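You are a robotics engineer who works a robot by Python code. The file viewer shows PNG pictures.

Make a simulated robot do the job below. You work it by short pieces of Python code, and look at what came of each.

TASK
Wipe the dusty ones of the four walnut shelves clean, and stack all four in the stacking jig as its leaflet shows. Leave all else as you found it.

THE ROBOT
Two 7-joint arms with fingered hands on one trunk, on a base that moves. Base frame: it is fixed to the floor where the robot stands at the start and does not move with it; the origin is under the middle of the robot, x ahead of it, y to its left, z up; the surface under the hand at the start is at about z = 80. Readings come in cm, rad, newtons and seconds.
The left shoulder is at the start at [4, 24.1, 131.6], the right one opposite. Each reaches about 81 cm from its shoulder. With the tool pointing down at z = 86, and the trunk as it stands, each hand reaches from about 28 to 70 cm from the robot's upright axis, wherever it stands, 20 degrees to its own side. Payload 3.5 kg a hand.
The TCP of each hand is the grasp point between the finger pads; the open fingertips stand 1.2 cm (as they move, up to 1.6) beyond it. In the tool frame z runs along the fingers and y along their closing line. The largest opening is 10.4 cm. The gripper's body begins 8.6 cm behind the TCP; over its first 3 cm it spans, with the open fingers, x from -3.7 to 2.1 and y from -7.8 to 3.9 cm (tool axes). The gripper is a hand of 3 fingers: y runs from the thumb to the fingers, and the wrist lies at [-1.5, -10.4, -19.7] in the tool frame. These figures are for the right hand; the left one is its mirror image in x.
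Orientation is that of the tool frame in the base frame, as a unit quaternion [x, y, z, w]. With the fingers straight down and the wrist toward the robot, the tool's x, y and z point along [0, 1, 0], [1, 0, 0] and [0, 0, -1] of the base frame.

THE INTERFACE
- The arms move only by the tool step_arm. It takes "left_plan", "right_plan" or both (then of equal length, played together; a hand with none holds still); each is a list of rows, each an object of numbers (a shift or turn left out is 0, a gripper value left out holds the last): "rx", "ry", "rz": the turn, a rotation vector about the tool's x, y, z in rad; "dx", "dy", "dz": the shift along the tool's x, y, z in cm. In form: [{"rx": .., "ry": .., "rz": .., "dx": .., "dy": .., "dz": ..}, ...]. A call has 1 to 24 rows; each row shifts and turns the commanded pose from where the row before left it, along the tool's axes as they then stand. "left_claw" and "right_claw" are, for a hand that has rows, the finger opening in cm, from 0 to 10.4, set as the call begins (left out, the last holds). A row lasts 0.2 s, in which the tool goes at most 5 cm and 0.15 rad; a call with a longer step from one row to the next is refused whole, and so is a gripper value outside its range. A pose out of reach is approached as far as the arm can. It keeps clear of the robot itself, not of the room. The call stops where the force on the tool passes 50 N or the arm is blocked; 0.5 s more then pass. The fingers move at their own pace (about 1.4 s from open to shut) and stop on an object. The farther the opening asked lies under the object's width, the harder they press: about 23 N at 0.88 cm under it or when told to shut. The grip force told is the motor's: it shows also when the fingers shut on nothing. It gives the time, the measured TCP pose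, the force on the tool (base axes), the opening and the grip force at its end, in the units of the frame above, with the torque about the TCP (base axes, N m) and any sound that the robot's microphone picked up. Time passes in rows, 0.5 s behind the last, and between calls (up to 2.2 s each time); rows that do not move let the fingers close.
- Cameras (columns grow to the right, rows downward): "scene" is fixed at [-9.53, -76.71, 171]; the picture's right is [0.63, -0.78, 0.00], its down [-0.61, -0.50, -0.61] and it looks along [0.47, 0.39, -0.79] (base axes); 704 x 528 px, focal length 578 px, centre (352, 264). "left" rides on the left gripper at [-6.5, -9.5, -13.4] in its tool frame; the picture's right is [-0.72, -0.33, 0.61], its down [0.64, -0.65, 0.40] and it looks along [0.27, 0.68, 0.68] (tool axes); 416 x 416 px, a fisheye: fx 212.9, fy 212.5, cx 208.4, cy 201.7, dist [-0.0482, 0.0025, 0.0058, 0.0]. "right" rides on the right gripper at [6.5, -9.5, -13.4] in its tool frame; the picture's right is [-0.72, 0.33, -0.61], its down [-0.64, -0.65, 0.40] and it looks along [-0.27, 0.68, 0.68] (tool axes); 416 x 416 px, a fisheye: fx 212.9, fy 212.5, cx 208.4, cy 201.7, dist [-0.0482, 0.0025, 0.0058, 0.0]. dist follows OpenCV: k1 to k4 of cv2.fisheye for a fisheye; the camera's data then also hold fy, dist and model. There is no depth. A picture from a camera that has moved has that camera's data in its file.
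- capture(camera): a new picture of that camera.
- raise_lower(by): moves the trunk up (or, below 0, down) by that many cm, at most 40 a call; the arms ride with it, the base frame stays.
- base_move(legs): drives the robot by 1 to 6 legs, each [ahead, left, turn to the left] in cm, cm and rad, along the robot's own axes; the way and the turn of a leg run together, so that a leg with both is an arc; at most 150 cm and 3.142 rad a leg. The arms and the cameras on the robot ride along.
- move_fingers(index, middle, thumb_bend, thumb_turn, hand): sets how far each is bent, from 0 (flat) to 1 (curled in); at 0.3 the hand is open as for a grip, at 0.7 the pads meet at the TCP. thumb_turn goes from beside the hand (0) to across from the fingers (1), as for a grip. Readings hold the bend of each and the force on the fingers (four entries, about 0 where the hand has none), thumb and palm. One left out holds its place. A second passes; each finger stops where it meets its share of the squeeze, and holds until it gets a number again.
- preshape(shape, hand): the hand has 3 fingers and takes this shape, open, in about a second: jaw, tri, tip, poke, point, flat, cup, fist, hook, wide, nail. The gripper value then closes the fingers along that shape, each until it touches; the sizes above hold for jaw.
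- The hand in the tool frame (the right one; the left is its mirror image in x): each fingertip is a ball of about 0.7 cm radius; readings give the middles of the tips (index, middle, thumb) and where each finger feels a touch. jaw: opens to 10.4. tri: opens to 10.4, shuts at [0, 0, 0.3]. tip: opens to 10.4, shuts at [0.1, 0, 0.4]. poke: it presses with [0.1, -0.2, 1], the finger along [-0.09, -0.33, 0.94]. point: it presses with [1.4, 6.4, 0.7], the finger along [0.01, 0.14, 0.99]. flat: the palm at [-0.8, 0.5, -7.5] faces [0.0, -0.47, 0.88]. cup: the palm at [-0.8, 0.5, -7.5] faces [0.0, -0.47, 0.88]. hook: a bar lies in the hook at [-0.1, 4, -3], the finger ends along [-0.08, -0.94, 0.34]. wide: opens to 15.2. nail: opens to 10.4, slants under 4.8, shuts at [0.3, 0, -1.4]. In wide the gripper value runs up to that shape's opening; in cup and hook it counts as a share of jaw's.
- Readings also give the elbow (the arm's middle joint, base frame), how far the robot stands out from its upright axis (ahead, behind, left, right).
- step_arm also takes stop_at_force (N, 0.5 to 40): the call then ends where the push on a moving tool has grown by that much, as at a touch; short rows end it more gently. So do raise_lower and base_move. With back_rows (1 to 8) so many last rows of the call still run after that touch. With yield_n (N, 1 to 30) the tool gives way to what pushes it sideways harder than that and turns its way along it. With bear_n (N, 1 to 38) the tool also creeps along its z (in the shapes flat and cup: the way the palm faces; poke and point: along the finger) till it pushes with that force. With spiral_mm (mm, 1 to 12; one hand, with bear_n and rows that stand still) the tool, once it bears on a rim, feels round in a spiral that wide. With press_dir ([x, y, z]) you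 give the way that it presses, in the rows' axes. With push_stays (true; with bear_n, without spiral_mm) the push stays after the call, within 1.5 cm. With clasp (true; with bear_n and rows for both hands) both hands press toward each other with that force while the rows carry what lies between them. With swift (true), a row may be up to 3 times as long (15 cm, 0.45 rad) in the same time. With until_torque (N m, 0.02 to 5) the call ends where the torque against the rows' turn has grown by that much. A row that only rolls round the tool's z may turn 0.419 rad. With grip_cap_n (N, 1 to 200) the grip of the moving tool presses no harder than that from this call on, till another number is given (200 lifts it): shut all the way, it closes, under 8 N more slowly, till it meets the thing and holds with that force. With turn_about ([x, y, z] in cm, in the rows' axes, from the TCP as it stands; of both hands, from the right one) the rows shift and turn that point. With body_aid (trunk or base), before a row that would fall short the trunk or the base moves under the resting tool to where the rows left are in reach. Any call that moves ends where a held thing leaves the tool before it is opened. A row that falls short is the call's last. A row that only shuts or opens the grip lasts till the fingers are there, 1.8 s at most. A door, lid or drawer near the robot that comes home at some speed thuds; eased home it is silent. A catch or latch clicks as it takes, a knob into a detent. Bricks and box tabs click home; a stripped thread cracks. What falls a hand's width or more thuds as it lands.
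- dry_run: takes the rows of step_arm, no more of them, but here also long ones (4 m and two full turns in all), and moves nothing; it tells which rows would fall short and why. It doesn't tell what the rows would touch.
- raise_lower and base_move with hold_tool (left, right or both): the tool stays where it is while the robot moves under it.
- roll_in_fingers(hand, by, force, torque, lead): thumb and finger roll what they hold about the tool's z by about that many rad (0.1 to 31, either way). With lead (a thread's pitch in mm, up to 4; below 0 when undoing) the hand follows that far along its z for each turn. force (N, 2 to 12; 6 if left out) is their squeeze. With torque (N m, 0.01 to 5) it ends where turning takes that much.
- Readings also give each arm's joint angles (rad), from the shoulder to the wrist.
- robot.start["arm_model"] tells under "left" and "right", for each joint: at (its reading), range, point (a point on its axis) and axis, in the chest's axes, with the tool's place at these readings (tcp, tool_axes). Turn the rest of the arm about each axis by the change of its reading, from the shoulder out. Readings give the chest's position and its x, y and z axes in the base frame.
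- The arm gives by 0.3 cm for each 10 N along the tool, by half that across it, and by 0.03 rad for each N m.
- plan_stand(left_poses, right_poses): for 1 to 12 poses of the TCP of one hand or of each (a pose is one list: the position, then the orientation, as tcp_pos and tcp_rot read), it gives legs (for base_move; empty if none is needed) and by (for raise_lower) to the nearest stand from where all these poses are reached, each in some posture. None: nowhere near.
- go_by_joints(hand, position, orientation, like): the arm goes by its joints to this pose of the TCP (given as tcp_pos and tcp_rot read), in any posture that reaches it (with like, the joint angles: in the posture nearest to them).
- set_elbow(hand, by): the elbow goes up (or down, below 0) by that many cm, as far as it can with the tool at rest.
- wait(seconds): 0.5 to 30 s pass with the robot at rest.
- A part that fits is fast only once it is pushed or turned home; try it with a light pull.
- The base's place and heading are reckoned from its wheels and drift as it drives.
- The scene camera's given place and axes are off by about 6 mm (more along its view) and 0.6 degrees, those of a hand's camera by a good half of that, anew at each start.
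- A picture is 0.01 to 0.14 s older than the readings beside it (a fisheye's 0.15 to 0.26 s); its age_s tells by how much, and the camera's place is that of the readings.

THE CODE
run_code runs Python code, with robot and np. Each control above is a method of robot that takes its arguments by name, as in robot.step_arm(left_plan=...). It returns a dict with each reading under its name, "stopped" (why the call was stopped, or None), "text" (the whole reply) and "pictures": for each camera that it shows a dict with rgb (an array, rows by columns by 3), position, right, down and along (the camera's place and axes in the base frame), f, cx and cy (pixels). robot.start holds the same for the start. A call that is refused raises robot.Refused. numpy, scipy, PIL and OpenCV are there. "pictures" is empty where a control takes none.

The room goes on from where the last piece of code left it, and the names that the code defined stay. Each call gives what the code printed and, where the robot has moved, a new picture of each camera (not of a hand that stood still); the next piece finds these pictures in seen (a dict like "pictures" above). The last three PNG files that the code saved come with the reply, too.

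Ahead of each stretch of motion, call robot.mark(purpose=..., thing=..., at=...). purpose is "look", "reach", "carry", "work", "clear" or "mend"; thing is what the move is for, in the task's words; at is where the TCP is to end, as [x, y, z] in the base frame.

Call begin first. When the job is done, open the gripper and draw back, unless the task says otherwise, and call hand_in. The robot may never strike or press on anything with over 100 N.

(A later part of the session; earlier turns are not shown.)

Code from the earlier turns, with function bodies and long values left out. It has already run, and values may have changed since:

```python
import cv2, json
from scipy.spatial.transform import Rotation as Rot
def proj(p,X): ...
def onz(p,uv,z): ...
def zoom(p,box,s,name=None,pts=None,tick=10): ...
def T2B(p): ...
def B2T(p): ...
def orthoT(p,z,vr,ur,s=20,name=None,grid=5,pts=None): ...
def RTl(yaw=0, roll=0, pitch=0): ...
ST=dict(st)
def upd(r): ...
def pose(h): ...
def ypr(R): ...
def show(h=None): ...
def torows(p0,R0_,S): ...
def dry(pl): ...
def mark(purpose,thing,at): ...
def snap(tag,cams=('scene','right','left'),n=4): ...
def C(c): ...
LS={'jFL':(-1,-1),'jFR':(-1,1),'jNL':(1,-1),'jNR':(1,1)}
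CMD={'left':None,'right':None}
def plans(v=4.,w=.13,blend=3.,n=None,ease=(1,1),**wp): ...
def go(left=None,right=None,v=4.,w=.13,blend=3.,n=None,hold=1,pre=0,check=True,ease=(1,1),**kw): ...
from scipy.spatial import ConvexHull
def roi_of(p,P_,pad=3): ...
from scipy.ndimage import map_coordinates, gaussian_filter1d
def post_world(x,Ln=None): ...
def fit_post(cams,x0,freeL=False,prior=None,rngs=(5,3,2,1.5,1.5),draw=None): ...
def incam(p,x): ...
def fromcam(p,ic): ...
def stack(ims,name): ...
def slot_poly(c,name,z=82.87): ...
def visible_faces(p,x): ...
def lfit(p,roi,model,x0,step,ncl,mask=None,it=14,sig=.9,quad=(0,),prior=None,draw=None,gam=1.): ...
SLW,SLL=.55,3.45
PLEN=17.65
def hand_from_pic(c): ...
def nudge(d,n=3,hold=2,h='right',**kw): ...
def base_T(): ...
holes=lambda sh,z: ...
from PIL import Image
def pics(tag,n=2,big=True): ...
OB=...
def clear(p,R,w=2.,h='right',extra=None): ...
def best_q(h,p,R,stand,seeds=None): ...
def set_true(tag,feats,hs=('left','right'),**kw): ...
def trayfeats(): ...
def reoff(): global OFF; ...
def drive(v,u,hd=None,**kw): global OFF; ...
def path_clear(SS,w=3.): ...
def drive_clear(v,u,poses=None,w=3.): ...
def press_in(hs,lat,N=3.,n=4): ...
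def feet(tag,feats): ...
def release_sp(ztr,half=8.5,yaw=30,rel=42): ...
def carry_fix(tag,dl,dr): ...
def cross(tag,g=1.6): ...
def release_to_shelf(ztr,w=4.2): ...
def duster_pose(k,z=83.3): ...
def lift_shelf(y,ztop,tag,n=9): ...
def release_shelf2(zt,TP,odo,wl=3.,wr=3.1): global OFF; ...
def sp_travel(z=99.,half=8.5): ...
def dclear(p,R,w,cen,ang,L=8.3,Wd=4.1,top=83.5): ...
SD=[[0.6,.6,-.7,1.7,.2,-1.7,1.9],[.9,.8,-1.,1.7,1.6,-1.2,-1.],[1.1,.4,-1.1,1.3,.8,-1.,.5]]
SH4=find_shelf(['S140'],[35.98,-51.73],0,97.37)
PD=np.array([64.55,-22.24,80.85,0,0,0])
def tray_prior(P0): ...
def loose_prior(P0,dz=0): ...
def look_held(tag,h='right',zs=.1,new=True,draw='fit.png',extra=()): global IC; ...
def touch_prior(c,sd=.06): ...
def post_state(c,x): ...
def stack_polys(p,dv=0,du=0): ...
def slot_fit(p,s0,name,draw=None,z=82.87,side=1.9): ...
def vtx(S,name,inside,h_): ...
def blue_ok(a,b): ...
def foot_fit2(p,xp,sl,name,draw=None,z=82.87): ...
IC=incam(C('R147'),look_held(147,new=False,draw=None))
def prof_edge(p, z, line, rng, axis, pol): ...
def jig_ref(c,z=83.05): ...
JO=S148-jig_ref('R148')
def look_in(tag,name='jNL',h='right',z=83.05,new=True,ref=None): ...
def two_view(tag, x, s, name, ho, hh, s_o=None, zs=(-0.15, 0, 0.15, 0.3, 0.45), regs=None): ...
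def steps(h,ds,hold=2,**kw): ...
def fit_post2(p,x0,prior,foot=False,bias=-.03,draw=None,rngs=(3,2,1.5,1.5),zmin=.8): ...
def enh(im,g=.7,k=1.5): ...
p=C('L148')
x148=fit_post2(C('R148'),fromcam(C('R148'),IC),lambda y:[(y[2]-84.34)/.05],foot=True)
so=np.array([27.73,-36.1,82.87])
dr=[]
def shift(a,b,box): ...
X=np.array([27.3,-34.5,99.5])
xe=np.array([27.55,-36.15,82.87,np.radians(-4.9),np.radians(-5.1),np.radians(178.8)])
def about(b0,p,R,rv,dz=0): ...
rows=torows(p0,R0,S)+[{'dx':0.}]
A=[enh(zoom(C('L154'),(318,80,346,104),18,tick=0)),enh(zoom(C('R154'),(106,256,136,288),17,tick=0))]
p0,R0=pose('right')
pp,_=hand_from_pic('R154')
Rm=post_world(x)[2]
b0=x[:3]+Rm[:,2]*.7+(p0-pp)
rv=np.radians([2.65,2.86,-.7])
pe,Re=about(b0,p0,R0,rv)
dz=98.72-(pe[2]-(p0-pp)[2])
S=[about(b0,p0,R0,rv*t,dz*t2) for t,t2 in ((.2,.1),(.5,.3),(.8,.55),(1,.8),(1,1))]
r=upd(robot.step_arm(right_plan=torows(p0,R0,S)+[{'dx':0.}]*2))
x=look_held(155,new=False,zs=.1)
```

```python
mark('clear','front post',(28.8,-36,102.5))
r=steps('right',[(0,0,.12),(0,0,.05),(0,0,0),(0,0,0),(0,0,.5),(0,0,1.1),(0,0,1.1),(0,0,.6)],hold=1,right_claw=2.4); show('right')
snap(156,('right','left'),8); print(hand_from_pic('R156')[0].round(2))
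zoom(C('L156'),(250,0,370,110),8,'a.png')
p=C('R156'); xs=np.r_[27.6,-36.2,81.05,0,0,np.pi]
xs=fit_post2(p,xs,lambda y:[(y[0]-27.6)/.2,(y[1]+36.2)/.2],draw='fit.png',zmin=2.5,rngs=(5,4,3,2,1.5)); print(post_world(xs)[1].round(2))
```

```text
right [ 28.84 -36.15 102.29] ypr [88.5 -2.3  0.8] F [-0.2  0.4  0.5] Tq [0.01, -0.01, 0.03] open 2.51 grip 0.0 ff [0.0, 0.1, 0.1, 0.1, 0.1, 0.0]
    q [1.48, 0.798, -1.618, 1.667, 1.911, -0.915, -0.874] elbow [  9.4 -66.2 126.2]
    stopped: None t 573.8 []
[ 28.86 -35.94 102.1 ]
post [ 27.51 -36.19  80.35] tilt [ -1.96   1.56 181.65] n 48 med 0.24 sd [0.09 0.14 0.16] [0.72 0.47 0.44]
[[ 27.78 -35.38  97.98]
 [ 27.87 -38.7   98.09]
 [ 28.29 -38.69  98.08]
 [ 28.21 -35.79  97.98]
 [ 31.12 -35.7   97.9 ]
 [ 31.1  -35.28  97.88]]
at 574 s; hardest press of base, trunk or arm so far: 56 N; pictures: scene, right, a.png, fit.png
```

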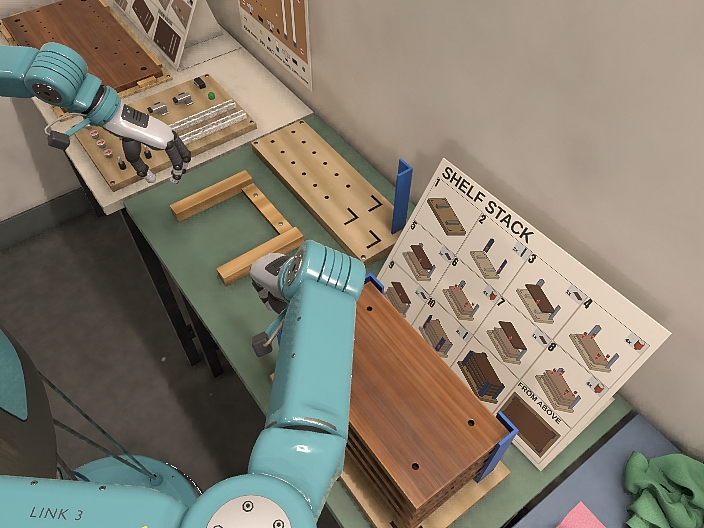

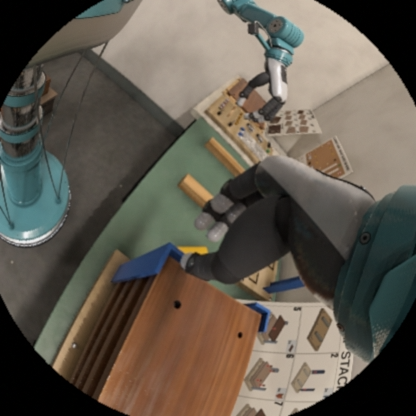

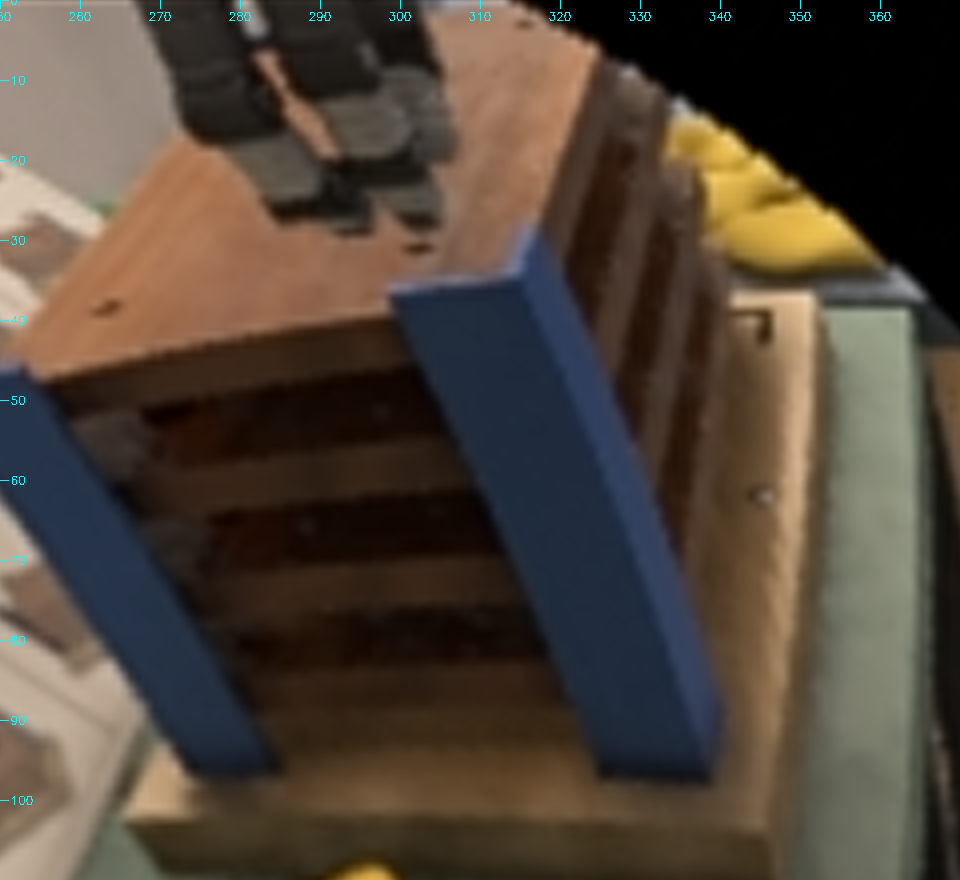

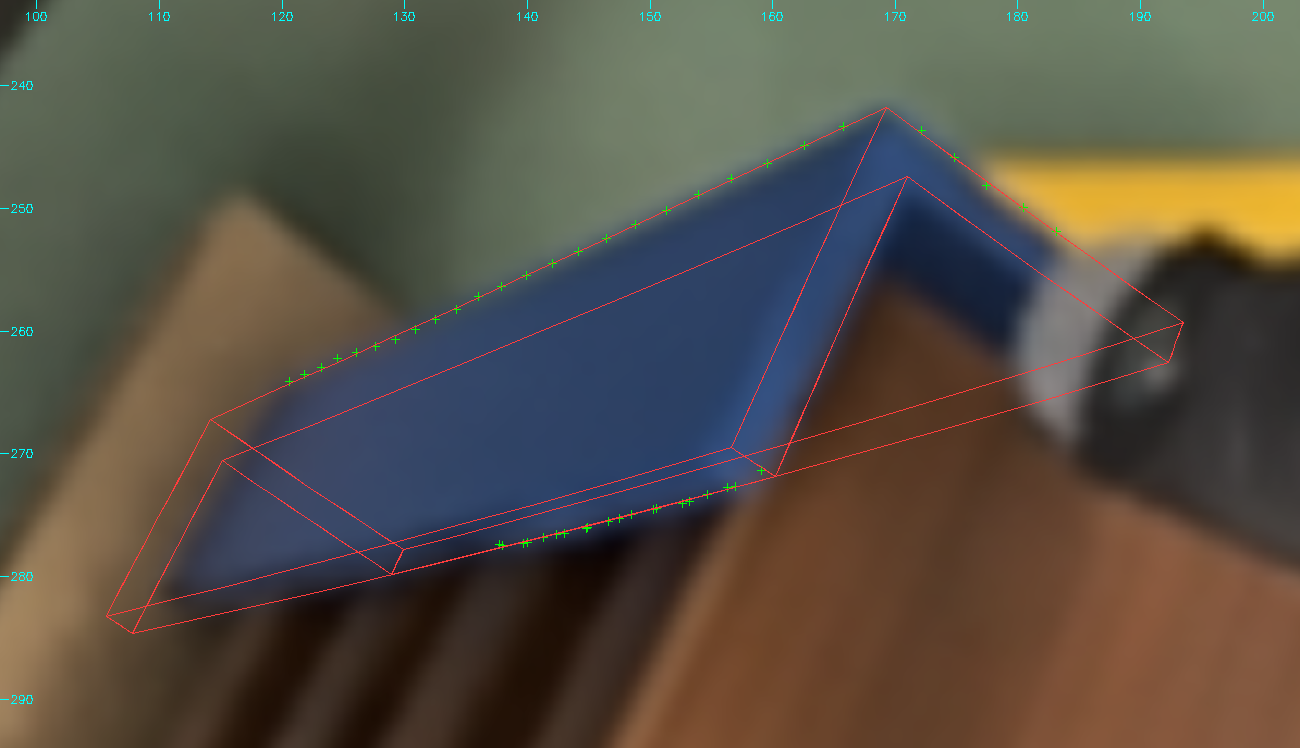

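```python
p=C('L156')
def on_u(p,uv,u):
    a=B2T(onz(p,np.array(uv,float),90.)); o=B2T(p['position']); return o+(a-o)*(u-o[1])/(a[1]-o[1])
def top_edge(p,v,u,z0):
    ks=np.arange(z0-1.3,z0+1.3,.03); uv=proj(p,T2B(np.array([(v,u,k) for k in ks])))
    c=np.stack([map_coordinates(p['rgb'][...,i].astype(float),[uv[:,1],uv[:,0]],order=3) for i in range(3)],1); g=gaussian_filter1d(c.sum(1),3,order=1); return ks[int(np.argmax(g))].round(2)
uo=-36.09+.21
print('front post top',[top_edge(p,v,uo,98.5) for v in (28.2,29,30)],'rear',[top_edge(p,v,uo,98.5) for v in (42.2,43,43.8)],'shelf',[top_edge(p,v,-36.45,97.3) for v in (32,34,38,40)])
zoom(p,(240,20,330,60),13,'a.png')
OB['NL']=[(np.array([27.3,-36.6,82]),np.array([30.7,-36.1,98.6])),(np.array([27.3,-39.5,82]),np.array([27.8,-36.1,98.6]))]
show()
print(base_T())
```

```text
front post top [np.float64(98.43), np.float64(98.46), np.float64(98.46)] rear [np.float64(98.46), np.float64(99.18), np.float64(98.43)] shelf [np.float64(97.74), np.float64(97.74), np.float64(97.77), np.float64(97.74)]
left [ 27.72   0.53 100.19] ypr [-30.7  -0.1  -0.1] F [-0.1 -0.1 -0.6] Tq [-0.02, -0.02, -0.01] open 2.3 grip 0.1 ff [0.1, 0.0, 0.0, 0.0, 0.0, 0.0]
    q [0.771, 1.049, -0.883, 2.08, 0.953, -1.068, 0.389] elbow [ -0.4  26.7 118.2]
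right [ 28.84 -36.15 102.29] ypr [88.5 -2.3  0.8] F [-0.2  0.4  0.5] Tq [0.01, -0.01, 0.03] open 2.51 grip 0.0 ff [0.0, 0.1, 0.1, 0.1, 0.1, 0.0]
    q [1.48, 0.798, -1.618, 1.667, 1.911, -0.915, -0.874] elbow [  9.4 -66.2 126.2]
    stopped: None t 573.8 []
(array([-17.39113472, -22.43612219]), np.float64(-0.3839646471884442))
at 574 s; hardest press of base, trunk or arm so far: 56 N; pictures: a.png
```

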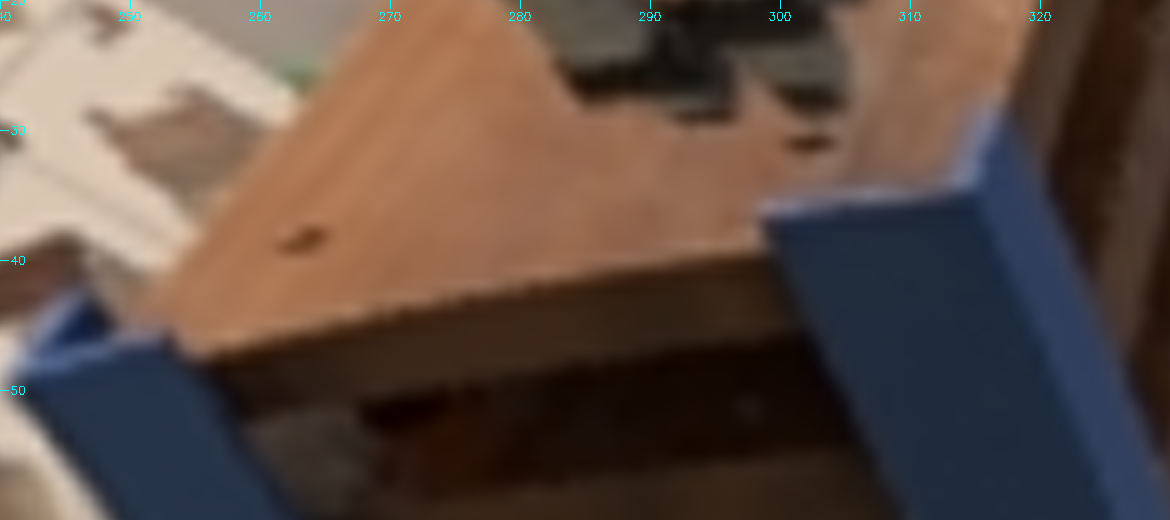

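```python
print(ST['left_fingertips'],ST['right_fingertips'])
for bv in (-3,-1,1,3):
    for bu in (-28,-34,-40,-46):
        o=[]
        for P_,R_ in ((np.array([64.75,-20.9,97.8]),RTl(0)),(np.array([64.75,-20.9,102.2]),RTl(0))):
            b=best_q('left',P_,R_,(bv,bu,0,-2),seeds=SD); o.append(None if b is None else (round(float(b[1]),2),b[0].round(1).tolist()))
        print(bv,bu,o)
A=[orthoT(C(c),0.,(-70,40),(-140,-10),5,None,10) for c in ('R141','R142','L147','L156')]
Image.fromarray(np.vstack([np.hstack(A[:2]),np.hstack(A[2:])])).save('a.png')
```

```text
[[-0.6, 1.89, 0.29], [1.04, 1.88, 0.48], [-0.01, -2.0, 0.29]] [[0.63, 2.02, 0.38], [-1.09, 1.91, 0.45], [0.0, -1.98, 0.32]]
-3 -28 [(0.4, [1.3, 0.0, -1.1, 0.6, 0.6, -1.0, 0.7]), (0.44, [1.3, 0.0, -1.1, 0.7, 0.6, -1.1, 0.7])]
-3 -34 [(0.58, [1.2, 0.2, -1.1, 0.8, 0.6, -1.0, 0.6]), (0.61, [1.3, 0.2, -1.1, 0.9, 0.7, -1.1, 0.7])]
-3 -40 [(0.72, [1.2, 0.3, -1.1, 0.9, 0.7, -1.0, 0.6]), (0.75, [1.3, 0.3, -1.1, 1.0, 0.7, -1.1, 0.6])]
-3 -46 [(0.83, [1.2, 0.4, -1.1, 0.9, 0.8, -1.0, 0.4]), (0.86, [1.3, 0.5, -1.0, 1.0, 0.8, -1.1, 0.5])]
-1 -28 [(0.5, [1.2, 0.1, -1.1, 0.9, 0.6, -1.1, 0.8]), (0.52, [1.3, 0.1, -1.1, 1.0, 0.6, -1.2, 0.8])]
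-1 -34 [(0.66, [1.2, 0.3, -1.1, 1.0, 0.6, -1.1, 0.7]), (0.68, [1.2, 0.3, -1.1, 1.1, 0.7, -1.2, 0.7])]
-1 -40 [(0.79, [1.2, 0.4, -1.1, 1.1, 0.7, -1.1, 0.6]), (0.82, [1.2, 0.4, -1.1, 1.1, 0.7, -1.2, 0.6])]
-1 -46 [(0.91, [1.2, 0.5, -1.1, 1.1, 0.8, -1.0, 0.5]), (0.89, [1.2, 0.5, -1.0, 1.1, 0.8, -1.1, 0.5])]
1 -28 [(0.56, [1.2, 0.2, -1.1, 1.0, 0.5, -1.2, 0.9]), (0.58, [1.2, 0.2, -1.1, 1.1, 0.6, -1.3, 0.8])]
1 -34 [(0.72, [1.2, 0.3, -1.1, 1.2, 0.6, -1.2, 0.8]), (0.74, [1.2, 0.3, -1.1, 1.2, 0.6, -1.3, 0.8])]
1 -40 [(0.86, [1.1, 0.5, -1.1, 1.2, 0.7, -1.1, 0.7]), (0.79, [1.2, 0.5, -1.1, 1.3, 0.7, -1.2, 0.7])]
1 -46 [(0.94, [1.1, 0.6, -1.1, 1.2, 0.7, -1.1, 0.6]), (0.85, [1.2, 0.6, -1.0, 1.3, 0.8, -1.2, 0.6])]
3 -28 [(0.62, [1.1, 0.2, -1.1, 1.2, 0.5, -1.2, 0.9]), (0.63, [1.2, 0.2, -1.1, 1.2, 0.6, -1.3, 0.9])]
3 -34 [(0.77, [1.1, 0.4, -1.1, 1.3, 0.6, -1.2, 0.9]), (0.71, [1.2, 0.4, -1.1, 1.3, 0.6, -1.3, 0.8])]
3 -40 [(0.85, [1.1, 0.5, -1.1, 1.3, 0.6, -1.2, 0.8]), (0.75, [1.2, 0.5, -1.1, 1.4, 0.7, -1.3, 0.8])]
3 -46 [(0.91, [1.1, 0.6, -1.1, 1.3, 0.7, -1.1, 0.7]), (0.82, [1.1, 0.7, -1.0, 1.4, 0.8, -1.2, 0.7])]
at 574 s; hardest press of base, trunk or arm so far: 56 N; pictures: a.png
```

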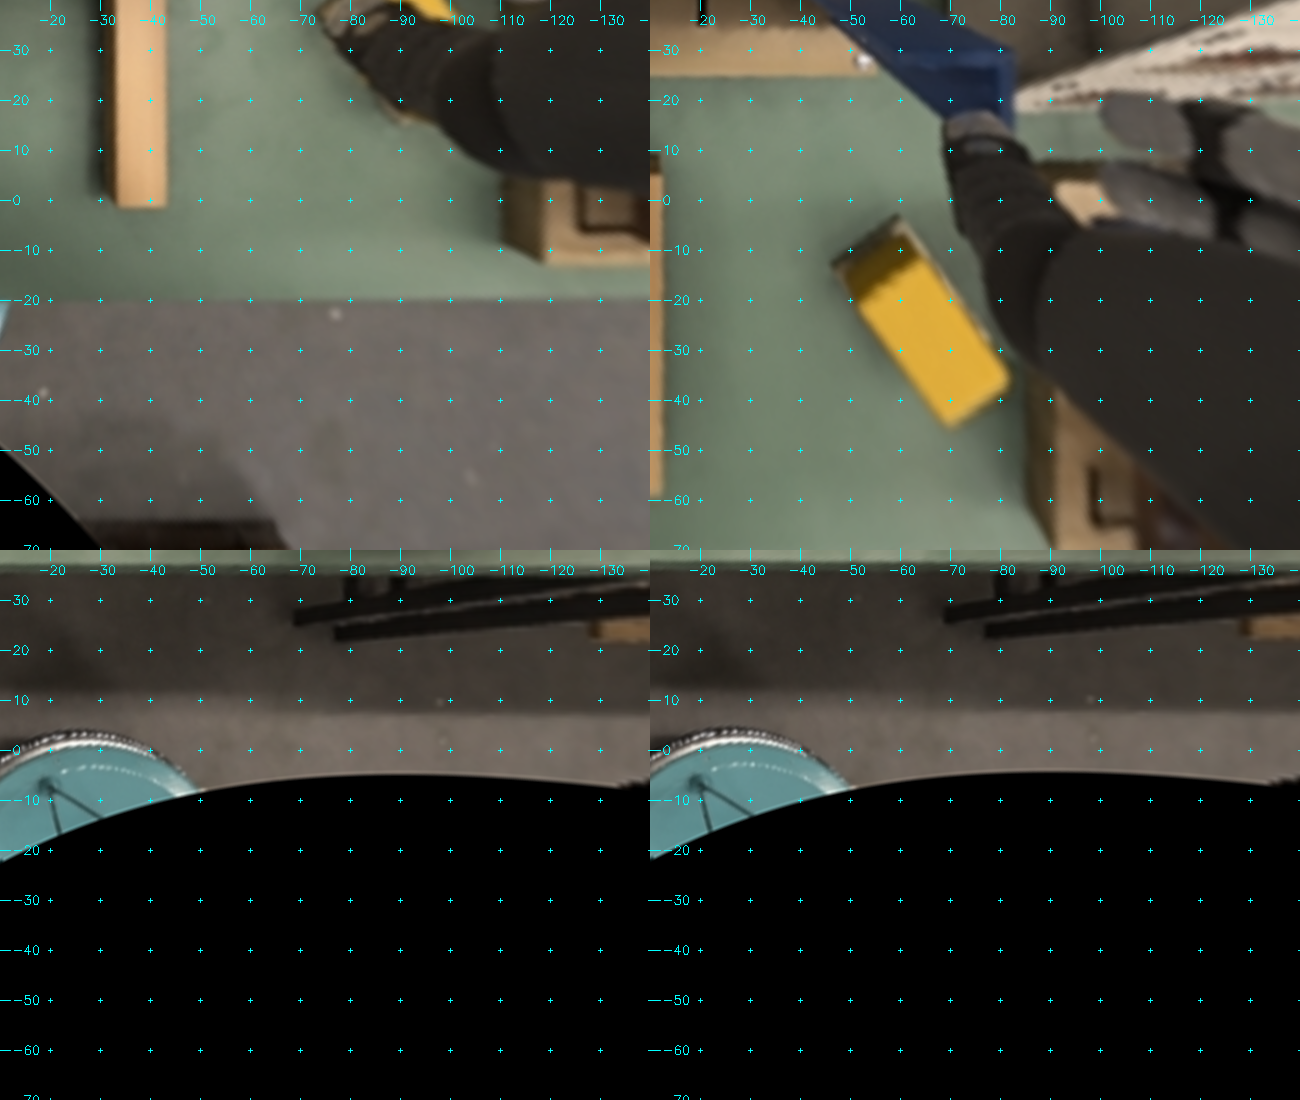

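```python
print(drive_clear(-.3,-36.,w=2.5))
mark('reach','front post',(64.75,-20.9,97.8))
r=drive(-.3,-36.,0); show()
pics(157,6)
set_true(157,trayfeats(),hs=('left',),maxd=60,search=1.6)
set_true(157,holes(SH4,97.5),hs=('right',),maxd=60,search=1.6)
print(pose('left')[0].round(2),pose('right')[0].round(2))
```

```text
left min clearance (15.03, 'D') row 29 [ 44.8 -13.  100.2]
right min clearance (2.54, 'NL') row 4 [ 31.2 -38.  102.3]
hand-hand 28.56
2.54
base (array([ -0.24672686, -36.23576635]), np.float64(0.13169736842929716)) None t 576.0
left [ 44.65 -12.7  100.22] ypr [-30.2  -0.2  -0.1] F [-0.5 -0.1  0.3] Tq [0.0, 0.03, 0.02] open 2.3 grip 0.1 ff [0.0, 0.0, 0.0, 0.0, 0.0, 0.0]
    q [0.771, 1.049, -0.883, 2.08, 0.953, -1.068, 0.389] elbow [ 16.6  13.2 118.3]
right [ 46.21 -49.17 102.28] ypr [89.1 -2.3  0.9] F [ 0.8 -0.1 -0.2] Tq [0.01, 0.03, 0.03] open 2.51 grip 0.0 ff [0.1, 0.1, 0.0, 0.0, 0.1, 0.0]
    q [1.48, 0.798, -1.616, 1.665, 1.913, -0.916, -0.876] elbow [ 27.1 -79.4 126.4]
    stopped: None t 576.0 []
L157 ['hN0', 'hN1', 'hN2', 'hN3', 'hN4', 'hF1', 'hF2', 'hF3', 'hF0'] shift [-0.46 -0.53  0.01] turn [ 0.02 -0.    0.02] res px [0.  0.  0.  0.  0.  0.1 0.  0.  0.1]
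    left [ 44.24 -13.13 100.28] [-30.2  -0.   -0.1]
R157 ['FL', 'NL'] shift [-0.29 -0.65 -0.22] turn [-0.04 -0.04 -0.  ] res px [0.1 0.1]
    right [ 45.94 -49.72 102.01] [88.9 -2.3  0.8]
[ 44.65 -12.7  100.22] [ 46.21 -49.17 102.28]
at 576 s; hardest press of base, trunk or arm so far: 56 N; pictures: scene, right, left, s.png, h.png
```

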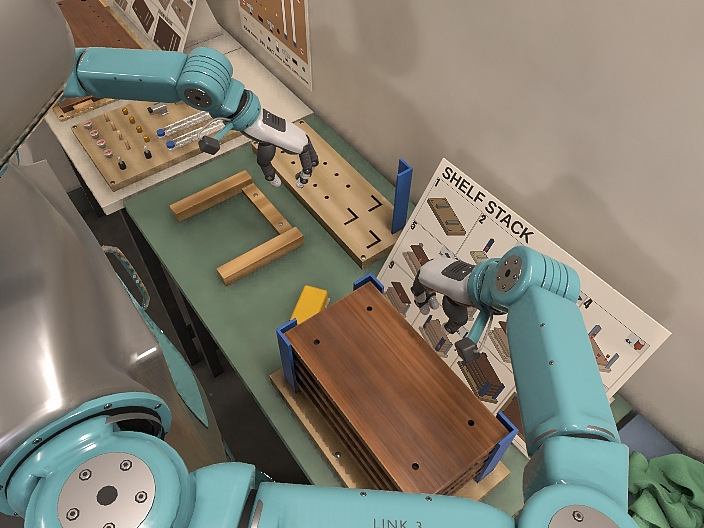

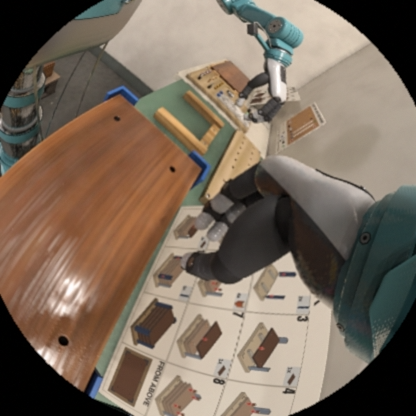

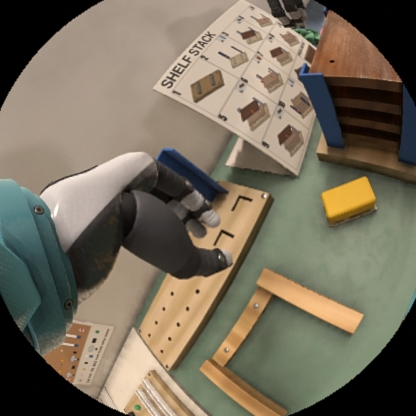

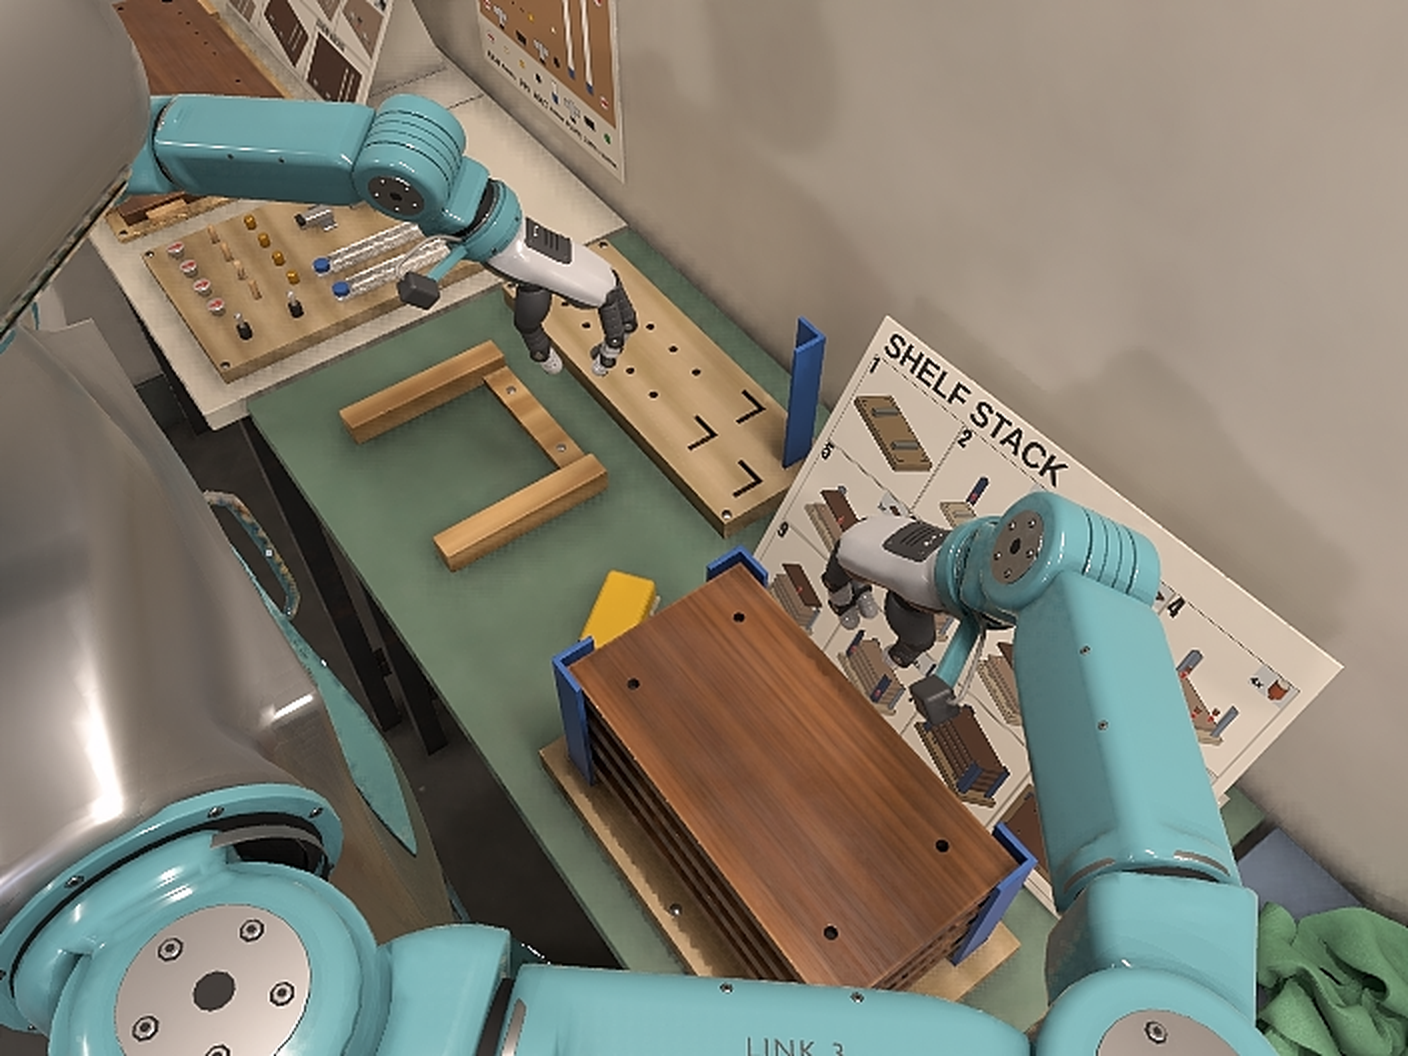

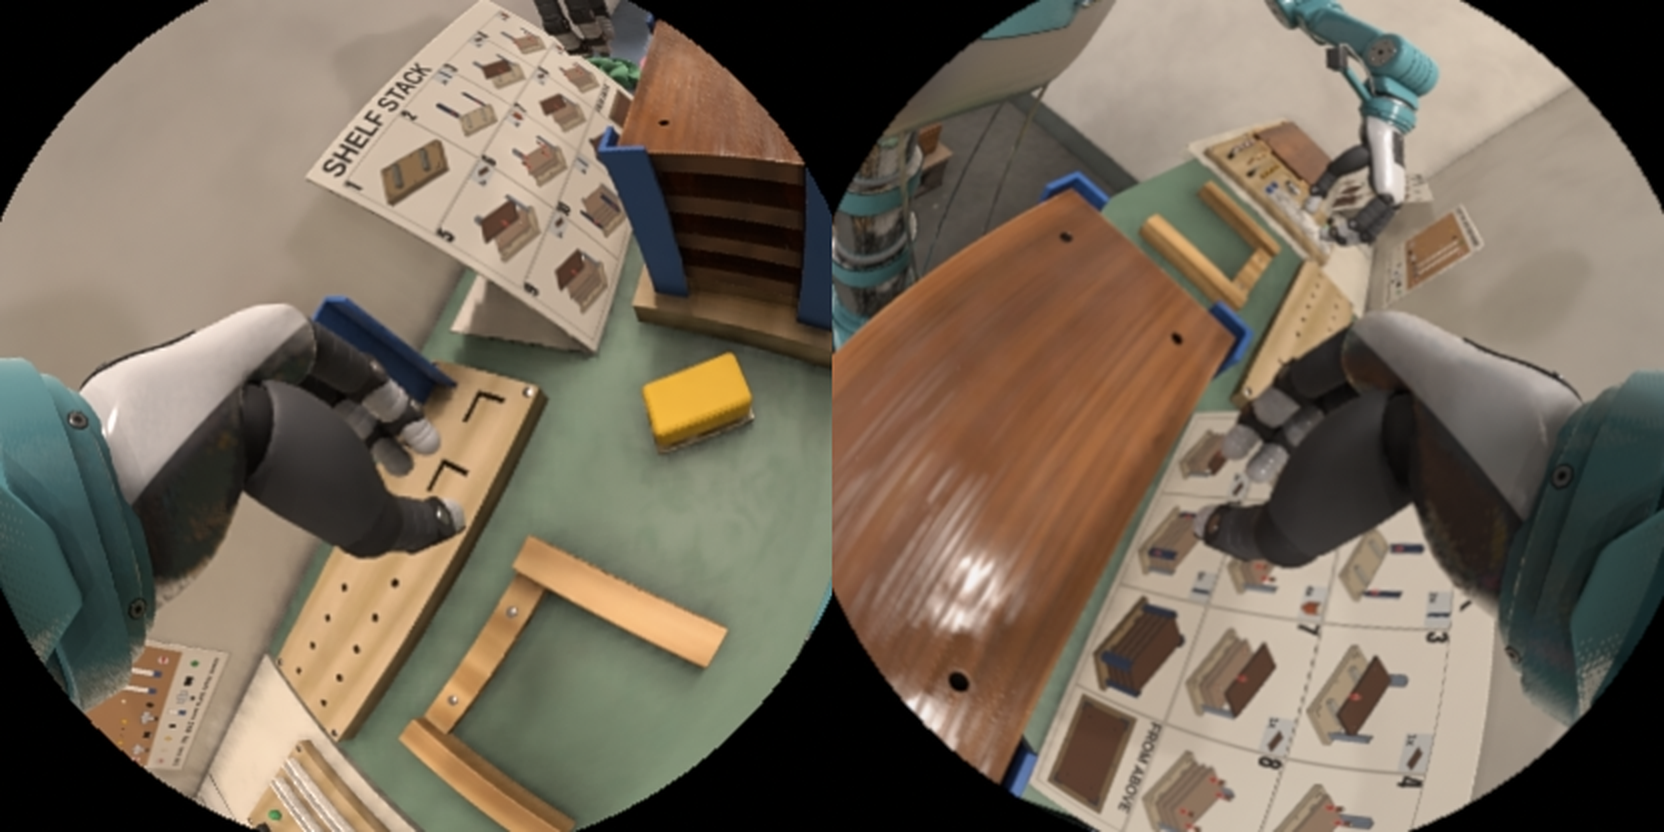

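```python
reoff(); CMD['left']=CMD['right']=None
print(pose('left')[0].round(2),base_T())
HD=(np.array([64.75,-20.9,100.8]),RTl(0))
W=[(np.array([56,-17.5,102.]),RTl(-12)),HD]
pl,SS=plans(3.5,.12,left=W); print(len(SS['left']),dry(pl)); SS['right']=[pose('right')]*len(SS['left']); path_clear(SS,2.4)
print(clear(np.array([64.75,-20.9,97.8]),RTl(0),2.4,'left'))
ob=OB.pop('D'); print(clear(np.array([64.75,-20.9,97.8]),RTl(0),2.4,'left')); OB['D']=ob
```

```text
[ 44.31 -13.19 100.22] (array([ -0.58626193, -36.51274796]), np.float64(0.13169736842929716))
9 every row is in reach
left fingertips at the last pose, as now bent (base frame): [[60.2, -34.4, 100.4], [60.7, -32.8, 100.4], [56.6, -32.9, 100.5]]
left min clearance (1.48, 'D') row 7 [ 63.8 -20.5 100.9]
right min clearance (3.78, 'stack') row 0 [ 45.9 -49.7 102.3]
hand-hand 17.97
(0.25, 'D')
(2.06, 'wall')
at 576 s; hardest press of base, trunk or arm so far: 56 N; pictures: scene
```

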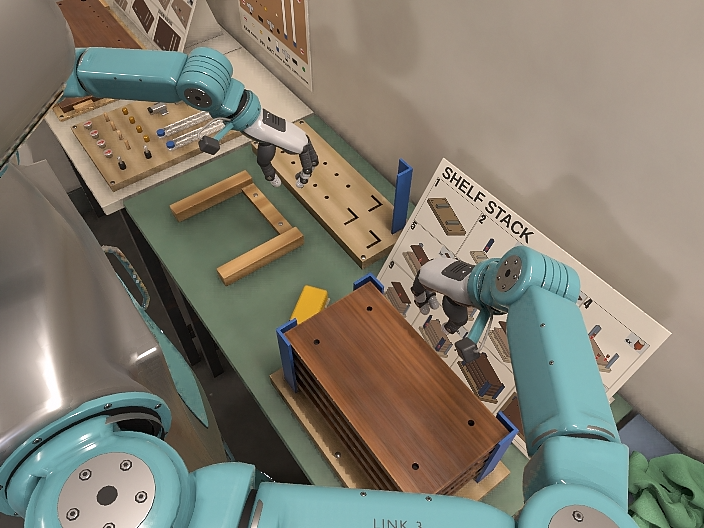

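```python
r=go(left=W,v=3.5,w=.12,hold=2); show('left')
snap(158,n=8); p=C('L158'); print(hand_from_pic('L158')[0].round(2),ypr(hand_from_pic('L158')[1]).round(2))
xD=fit_post([p],np.array(PD,float),prior=loose_prior(PD),rngs=(5,4,3,2,1.5),draw='fit.png'); print(post_world(xD)[1].round(2))
set_true(158,trayfeats(),hs=('left',),maxd=60,search=1.); CMD['left']=None
```

```text
left [ 64.91 -21.04 100.81] ypr [-0.   0.2 -0. ] F [ 0.1 -0.4  0.4] Tq [-0.02, -0.01, -0.01] open 2.3 grip 0.0 ff [0.1, 0.0, 0.0, 0.1, 0.1, 0.1]
    q [1.14, 0.309, -0.948, 1.138, 0.559, -1.22, 0.654] elbow [ 30.5  -5.4 117.3]
    stopped: None t 578.3 []
[ 64.87 -21.05 100.81] [-0.16  0.33  0.03]
post [ 65.32 -22.01  80.85] tilt v,u,yaw [ 0.76 -1.5  -0.08] L 17.65 bias [-0.27] n [71] med 0.35 sd [0.07 0.04 0.14] [0.1  0.18 0.19]
[[ 65.07 -22.46  98.49]
 [ 65.07 -19.13  98.54]
 [ 64.65 -19.13  98.53]
 [ 64.65 -22.04  98.49]
 [ 61.74 -22.03  98.41]
 [ 61.74 -22.45  98.41]]
L158 ['hN0', 'hN1', 'hN2', 'hN3', 'hN4', 'hN5', 'hF1', 'hF2', 'hF3', 'hF4', 'hF5', 'hF0'] shift [-0.39  0.2  -0.05] turn [-0.08  0.03 -0.05] res px [0.  0.  0.1 0.1 0.1 0.  0.1 0.1 0.1 0.  0.1 0.1]
    left [ 64.48 -20.85 100.77] [-0.2  0.3 -0. ]
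at 578 s; hardest press of base, trunk or arm so far: 56 N; pictures: scene, left, fit.png
```

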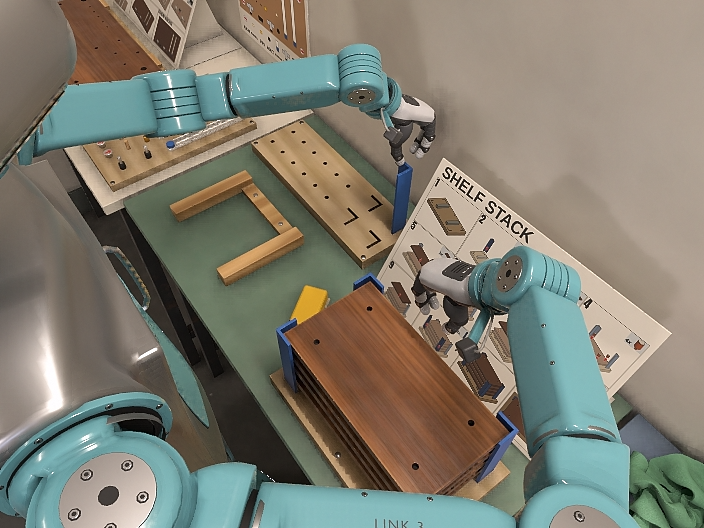

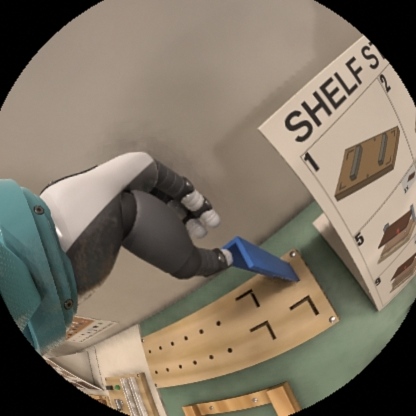

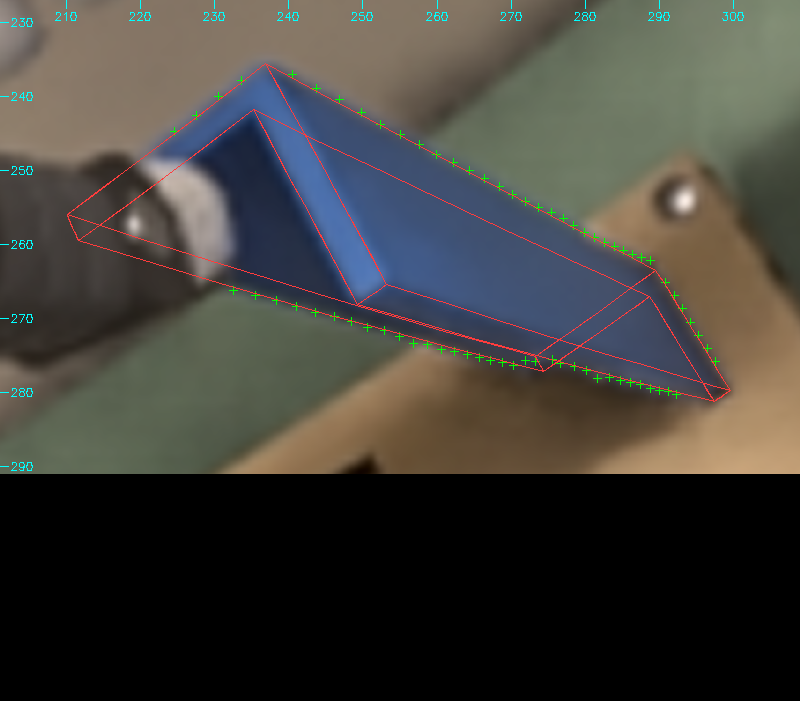

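```python
xD=fit_post2(p,np.r_[64.94,-22.44,80.87,0,0,0],lambda y:[(y[2]-80.87)/.08,(y[0]-64.94)/.15,(y[1]+22.44)/.15],zmin=2.5,bias=-.1)
T_=xD[:3]+post_world(xD)[2][:,2]*(PLEN-1); print(T_.round(2))
d=np.r_[T_[0]+.2,T_[1]+1.38,97.85]-hand_from_pic('L158')[0]; print(d.round(2))
assert np.abs(d[:2]).max()<.45
r=nudge(d,n=5,hold=1,h='left'); show('left')
snap(159,('left',),6); p=C('L159'); print(hand_from_pic('L159')[0].round(2))
xD=fit_post2(p,xD,lambda y:[(y[2]-80.87)/.1,y[3]/.01,y[4]/.01],zmin=2.5,bias=-.1,draw='fit.png'); print((xD[:3]+post_world(xD)[2][:,2]*(PLEN-1)-hand_from_pic('L159')[0]).round(2))
```

```text
post [ 65.01 -22.21  80.88] tilt [ 0.18 -0.51 -0.11] n 54 med 0.31 sd [0.08 0.06 0.07] [0.25 0.34 0.23]
[ 64.87 -22.26  97.53]
[ 0.2   0.17 -2.96]
left [ 65.06 -20.81  97.83] ypr [-0.   0.5  0.1] F [-0.8  0.5 -1.2] Tq [-0.02, 0.0, -0.02] open 2.3 grip 0.1 ff [0.1, 0.0, 0.1, 0.0, 0.0, 0.0]
    q [1.105, 0.29, -0.955, 1.072, 0.534, -1.141, 0.646] elbow [ 30.3  -6.2 116.3]
    stopped: None t 579.6 []
[ 65.14 -20.64  97.79]
post [ 65.   -21.96  80.72] tilt [ 0.32 -0.75 -0.09] n 55 med 0.41 sd [0.08 0.06 0.13] [0.32 0.55 0.22]
[-0.36 -1.41 -0.43]
at 580 s; hardest press of base, trunk or arm so far: 56 N; pictures: scene, left, fit.png
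```

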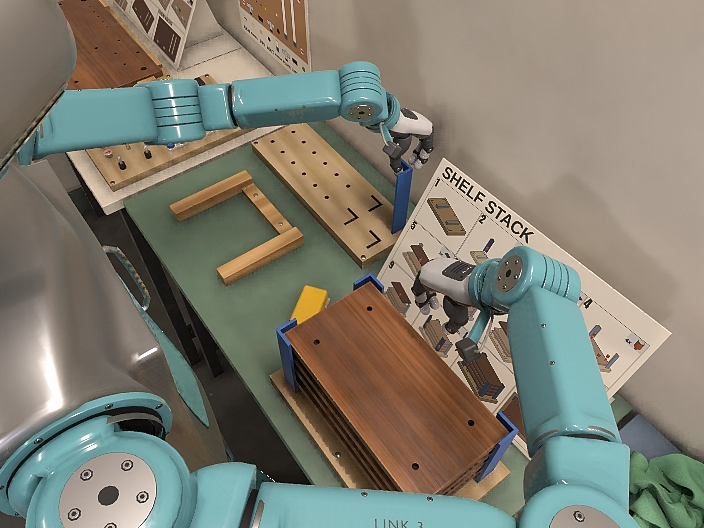

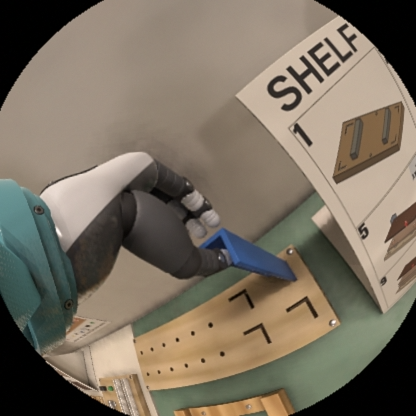

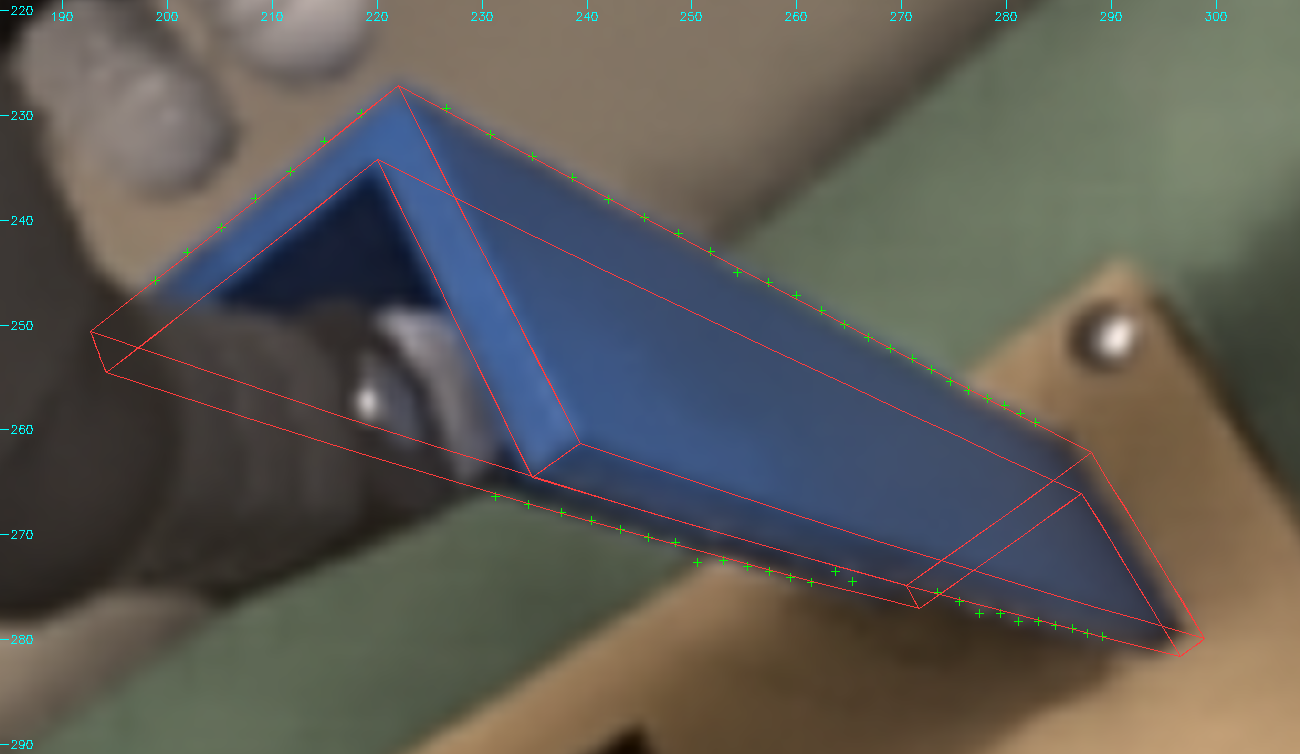

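```python
r=steps('left',[(-.12,0,0)],hold=5,left_claw=0,grip_cap_n=9); show('left'); print(ST['left_fingertips'])
snap(160,('left',),6); p=C('L160'); print(hand_from_pic('L160')[0].round(2))
LEG=0; GD=1.05; OB.pop('D',None)
tp=touch_prior('L160',.05)
xD=fit_post2(p,xD,lambda y:[(y[2]-80.87)/.1,y[3]/.02,y[4]/.02]+tp(y)[:1],zmin=2.5,bias=-.1,draw='fit.png'); post_state('L160',xD); IC=incam(p,xD)
```

```text
left [ 64.96 -20.89  97.73] ypr [-0.2  0.3  0.1] F [ 0.  -0.2  0.1] Tq [0.0, -0.01, 0.02] open 0.12 grip 9.4 ff [6.3, 2.3, 0.0, 0.1, 8.6, 0.1]
    q [1.1, 0.293, -0.955, 1.082, 0.532, -1.145, 0.651] elbow [ 30.3  -5.7 116.6]
    stopped: None t 581.3 ['left_touch: [[-0.49, 0.01, 0.38], [1.14, 0.16, 0.3], [-0.04, -0.49, 0.3]]']
[[-0.55, 0.51, 0.49], [1.1, 0.57, 0.34], [0.06, -1.0, 0.32]]
[ 64.97 -20.85  97.82]
post [ 64.85 -22.23  80.99] tilt [-0.19 -0.12 -1.42] n 53 med 0.36 sd [0.09 0.06 0.12] [0.33 0.56 0.24]
   touches in post frame (v,u,below top): [[0.15, 0.84, -1.2], [0.26, 2.47, -1.1], [-0.36, 1.28, -1.11]]  foot in hand [-1.48 -0.13 16.82] yaw in hand 1.3
at 581 s; hardest press of base, trunk or arm so far: 56 N; pictures: scene, left, fit.png
```

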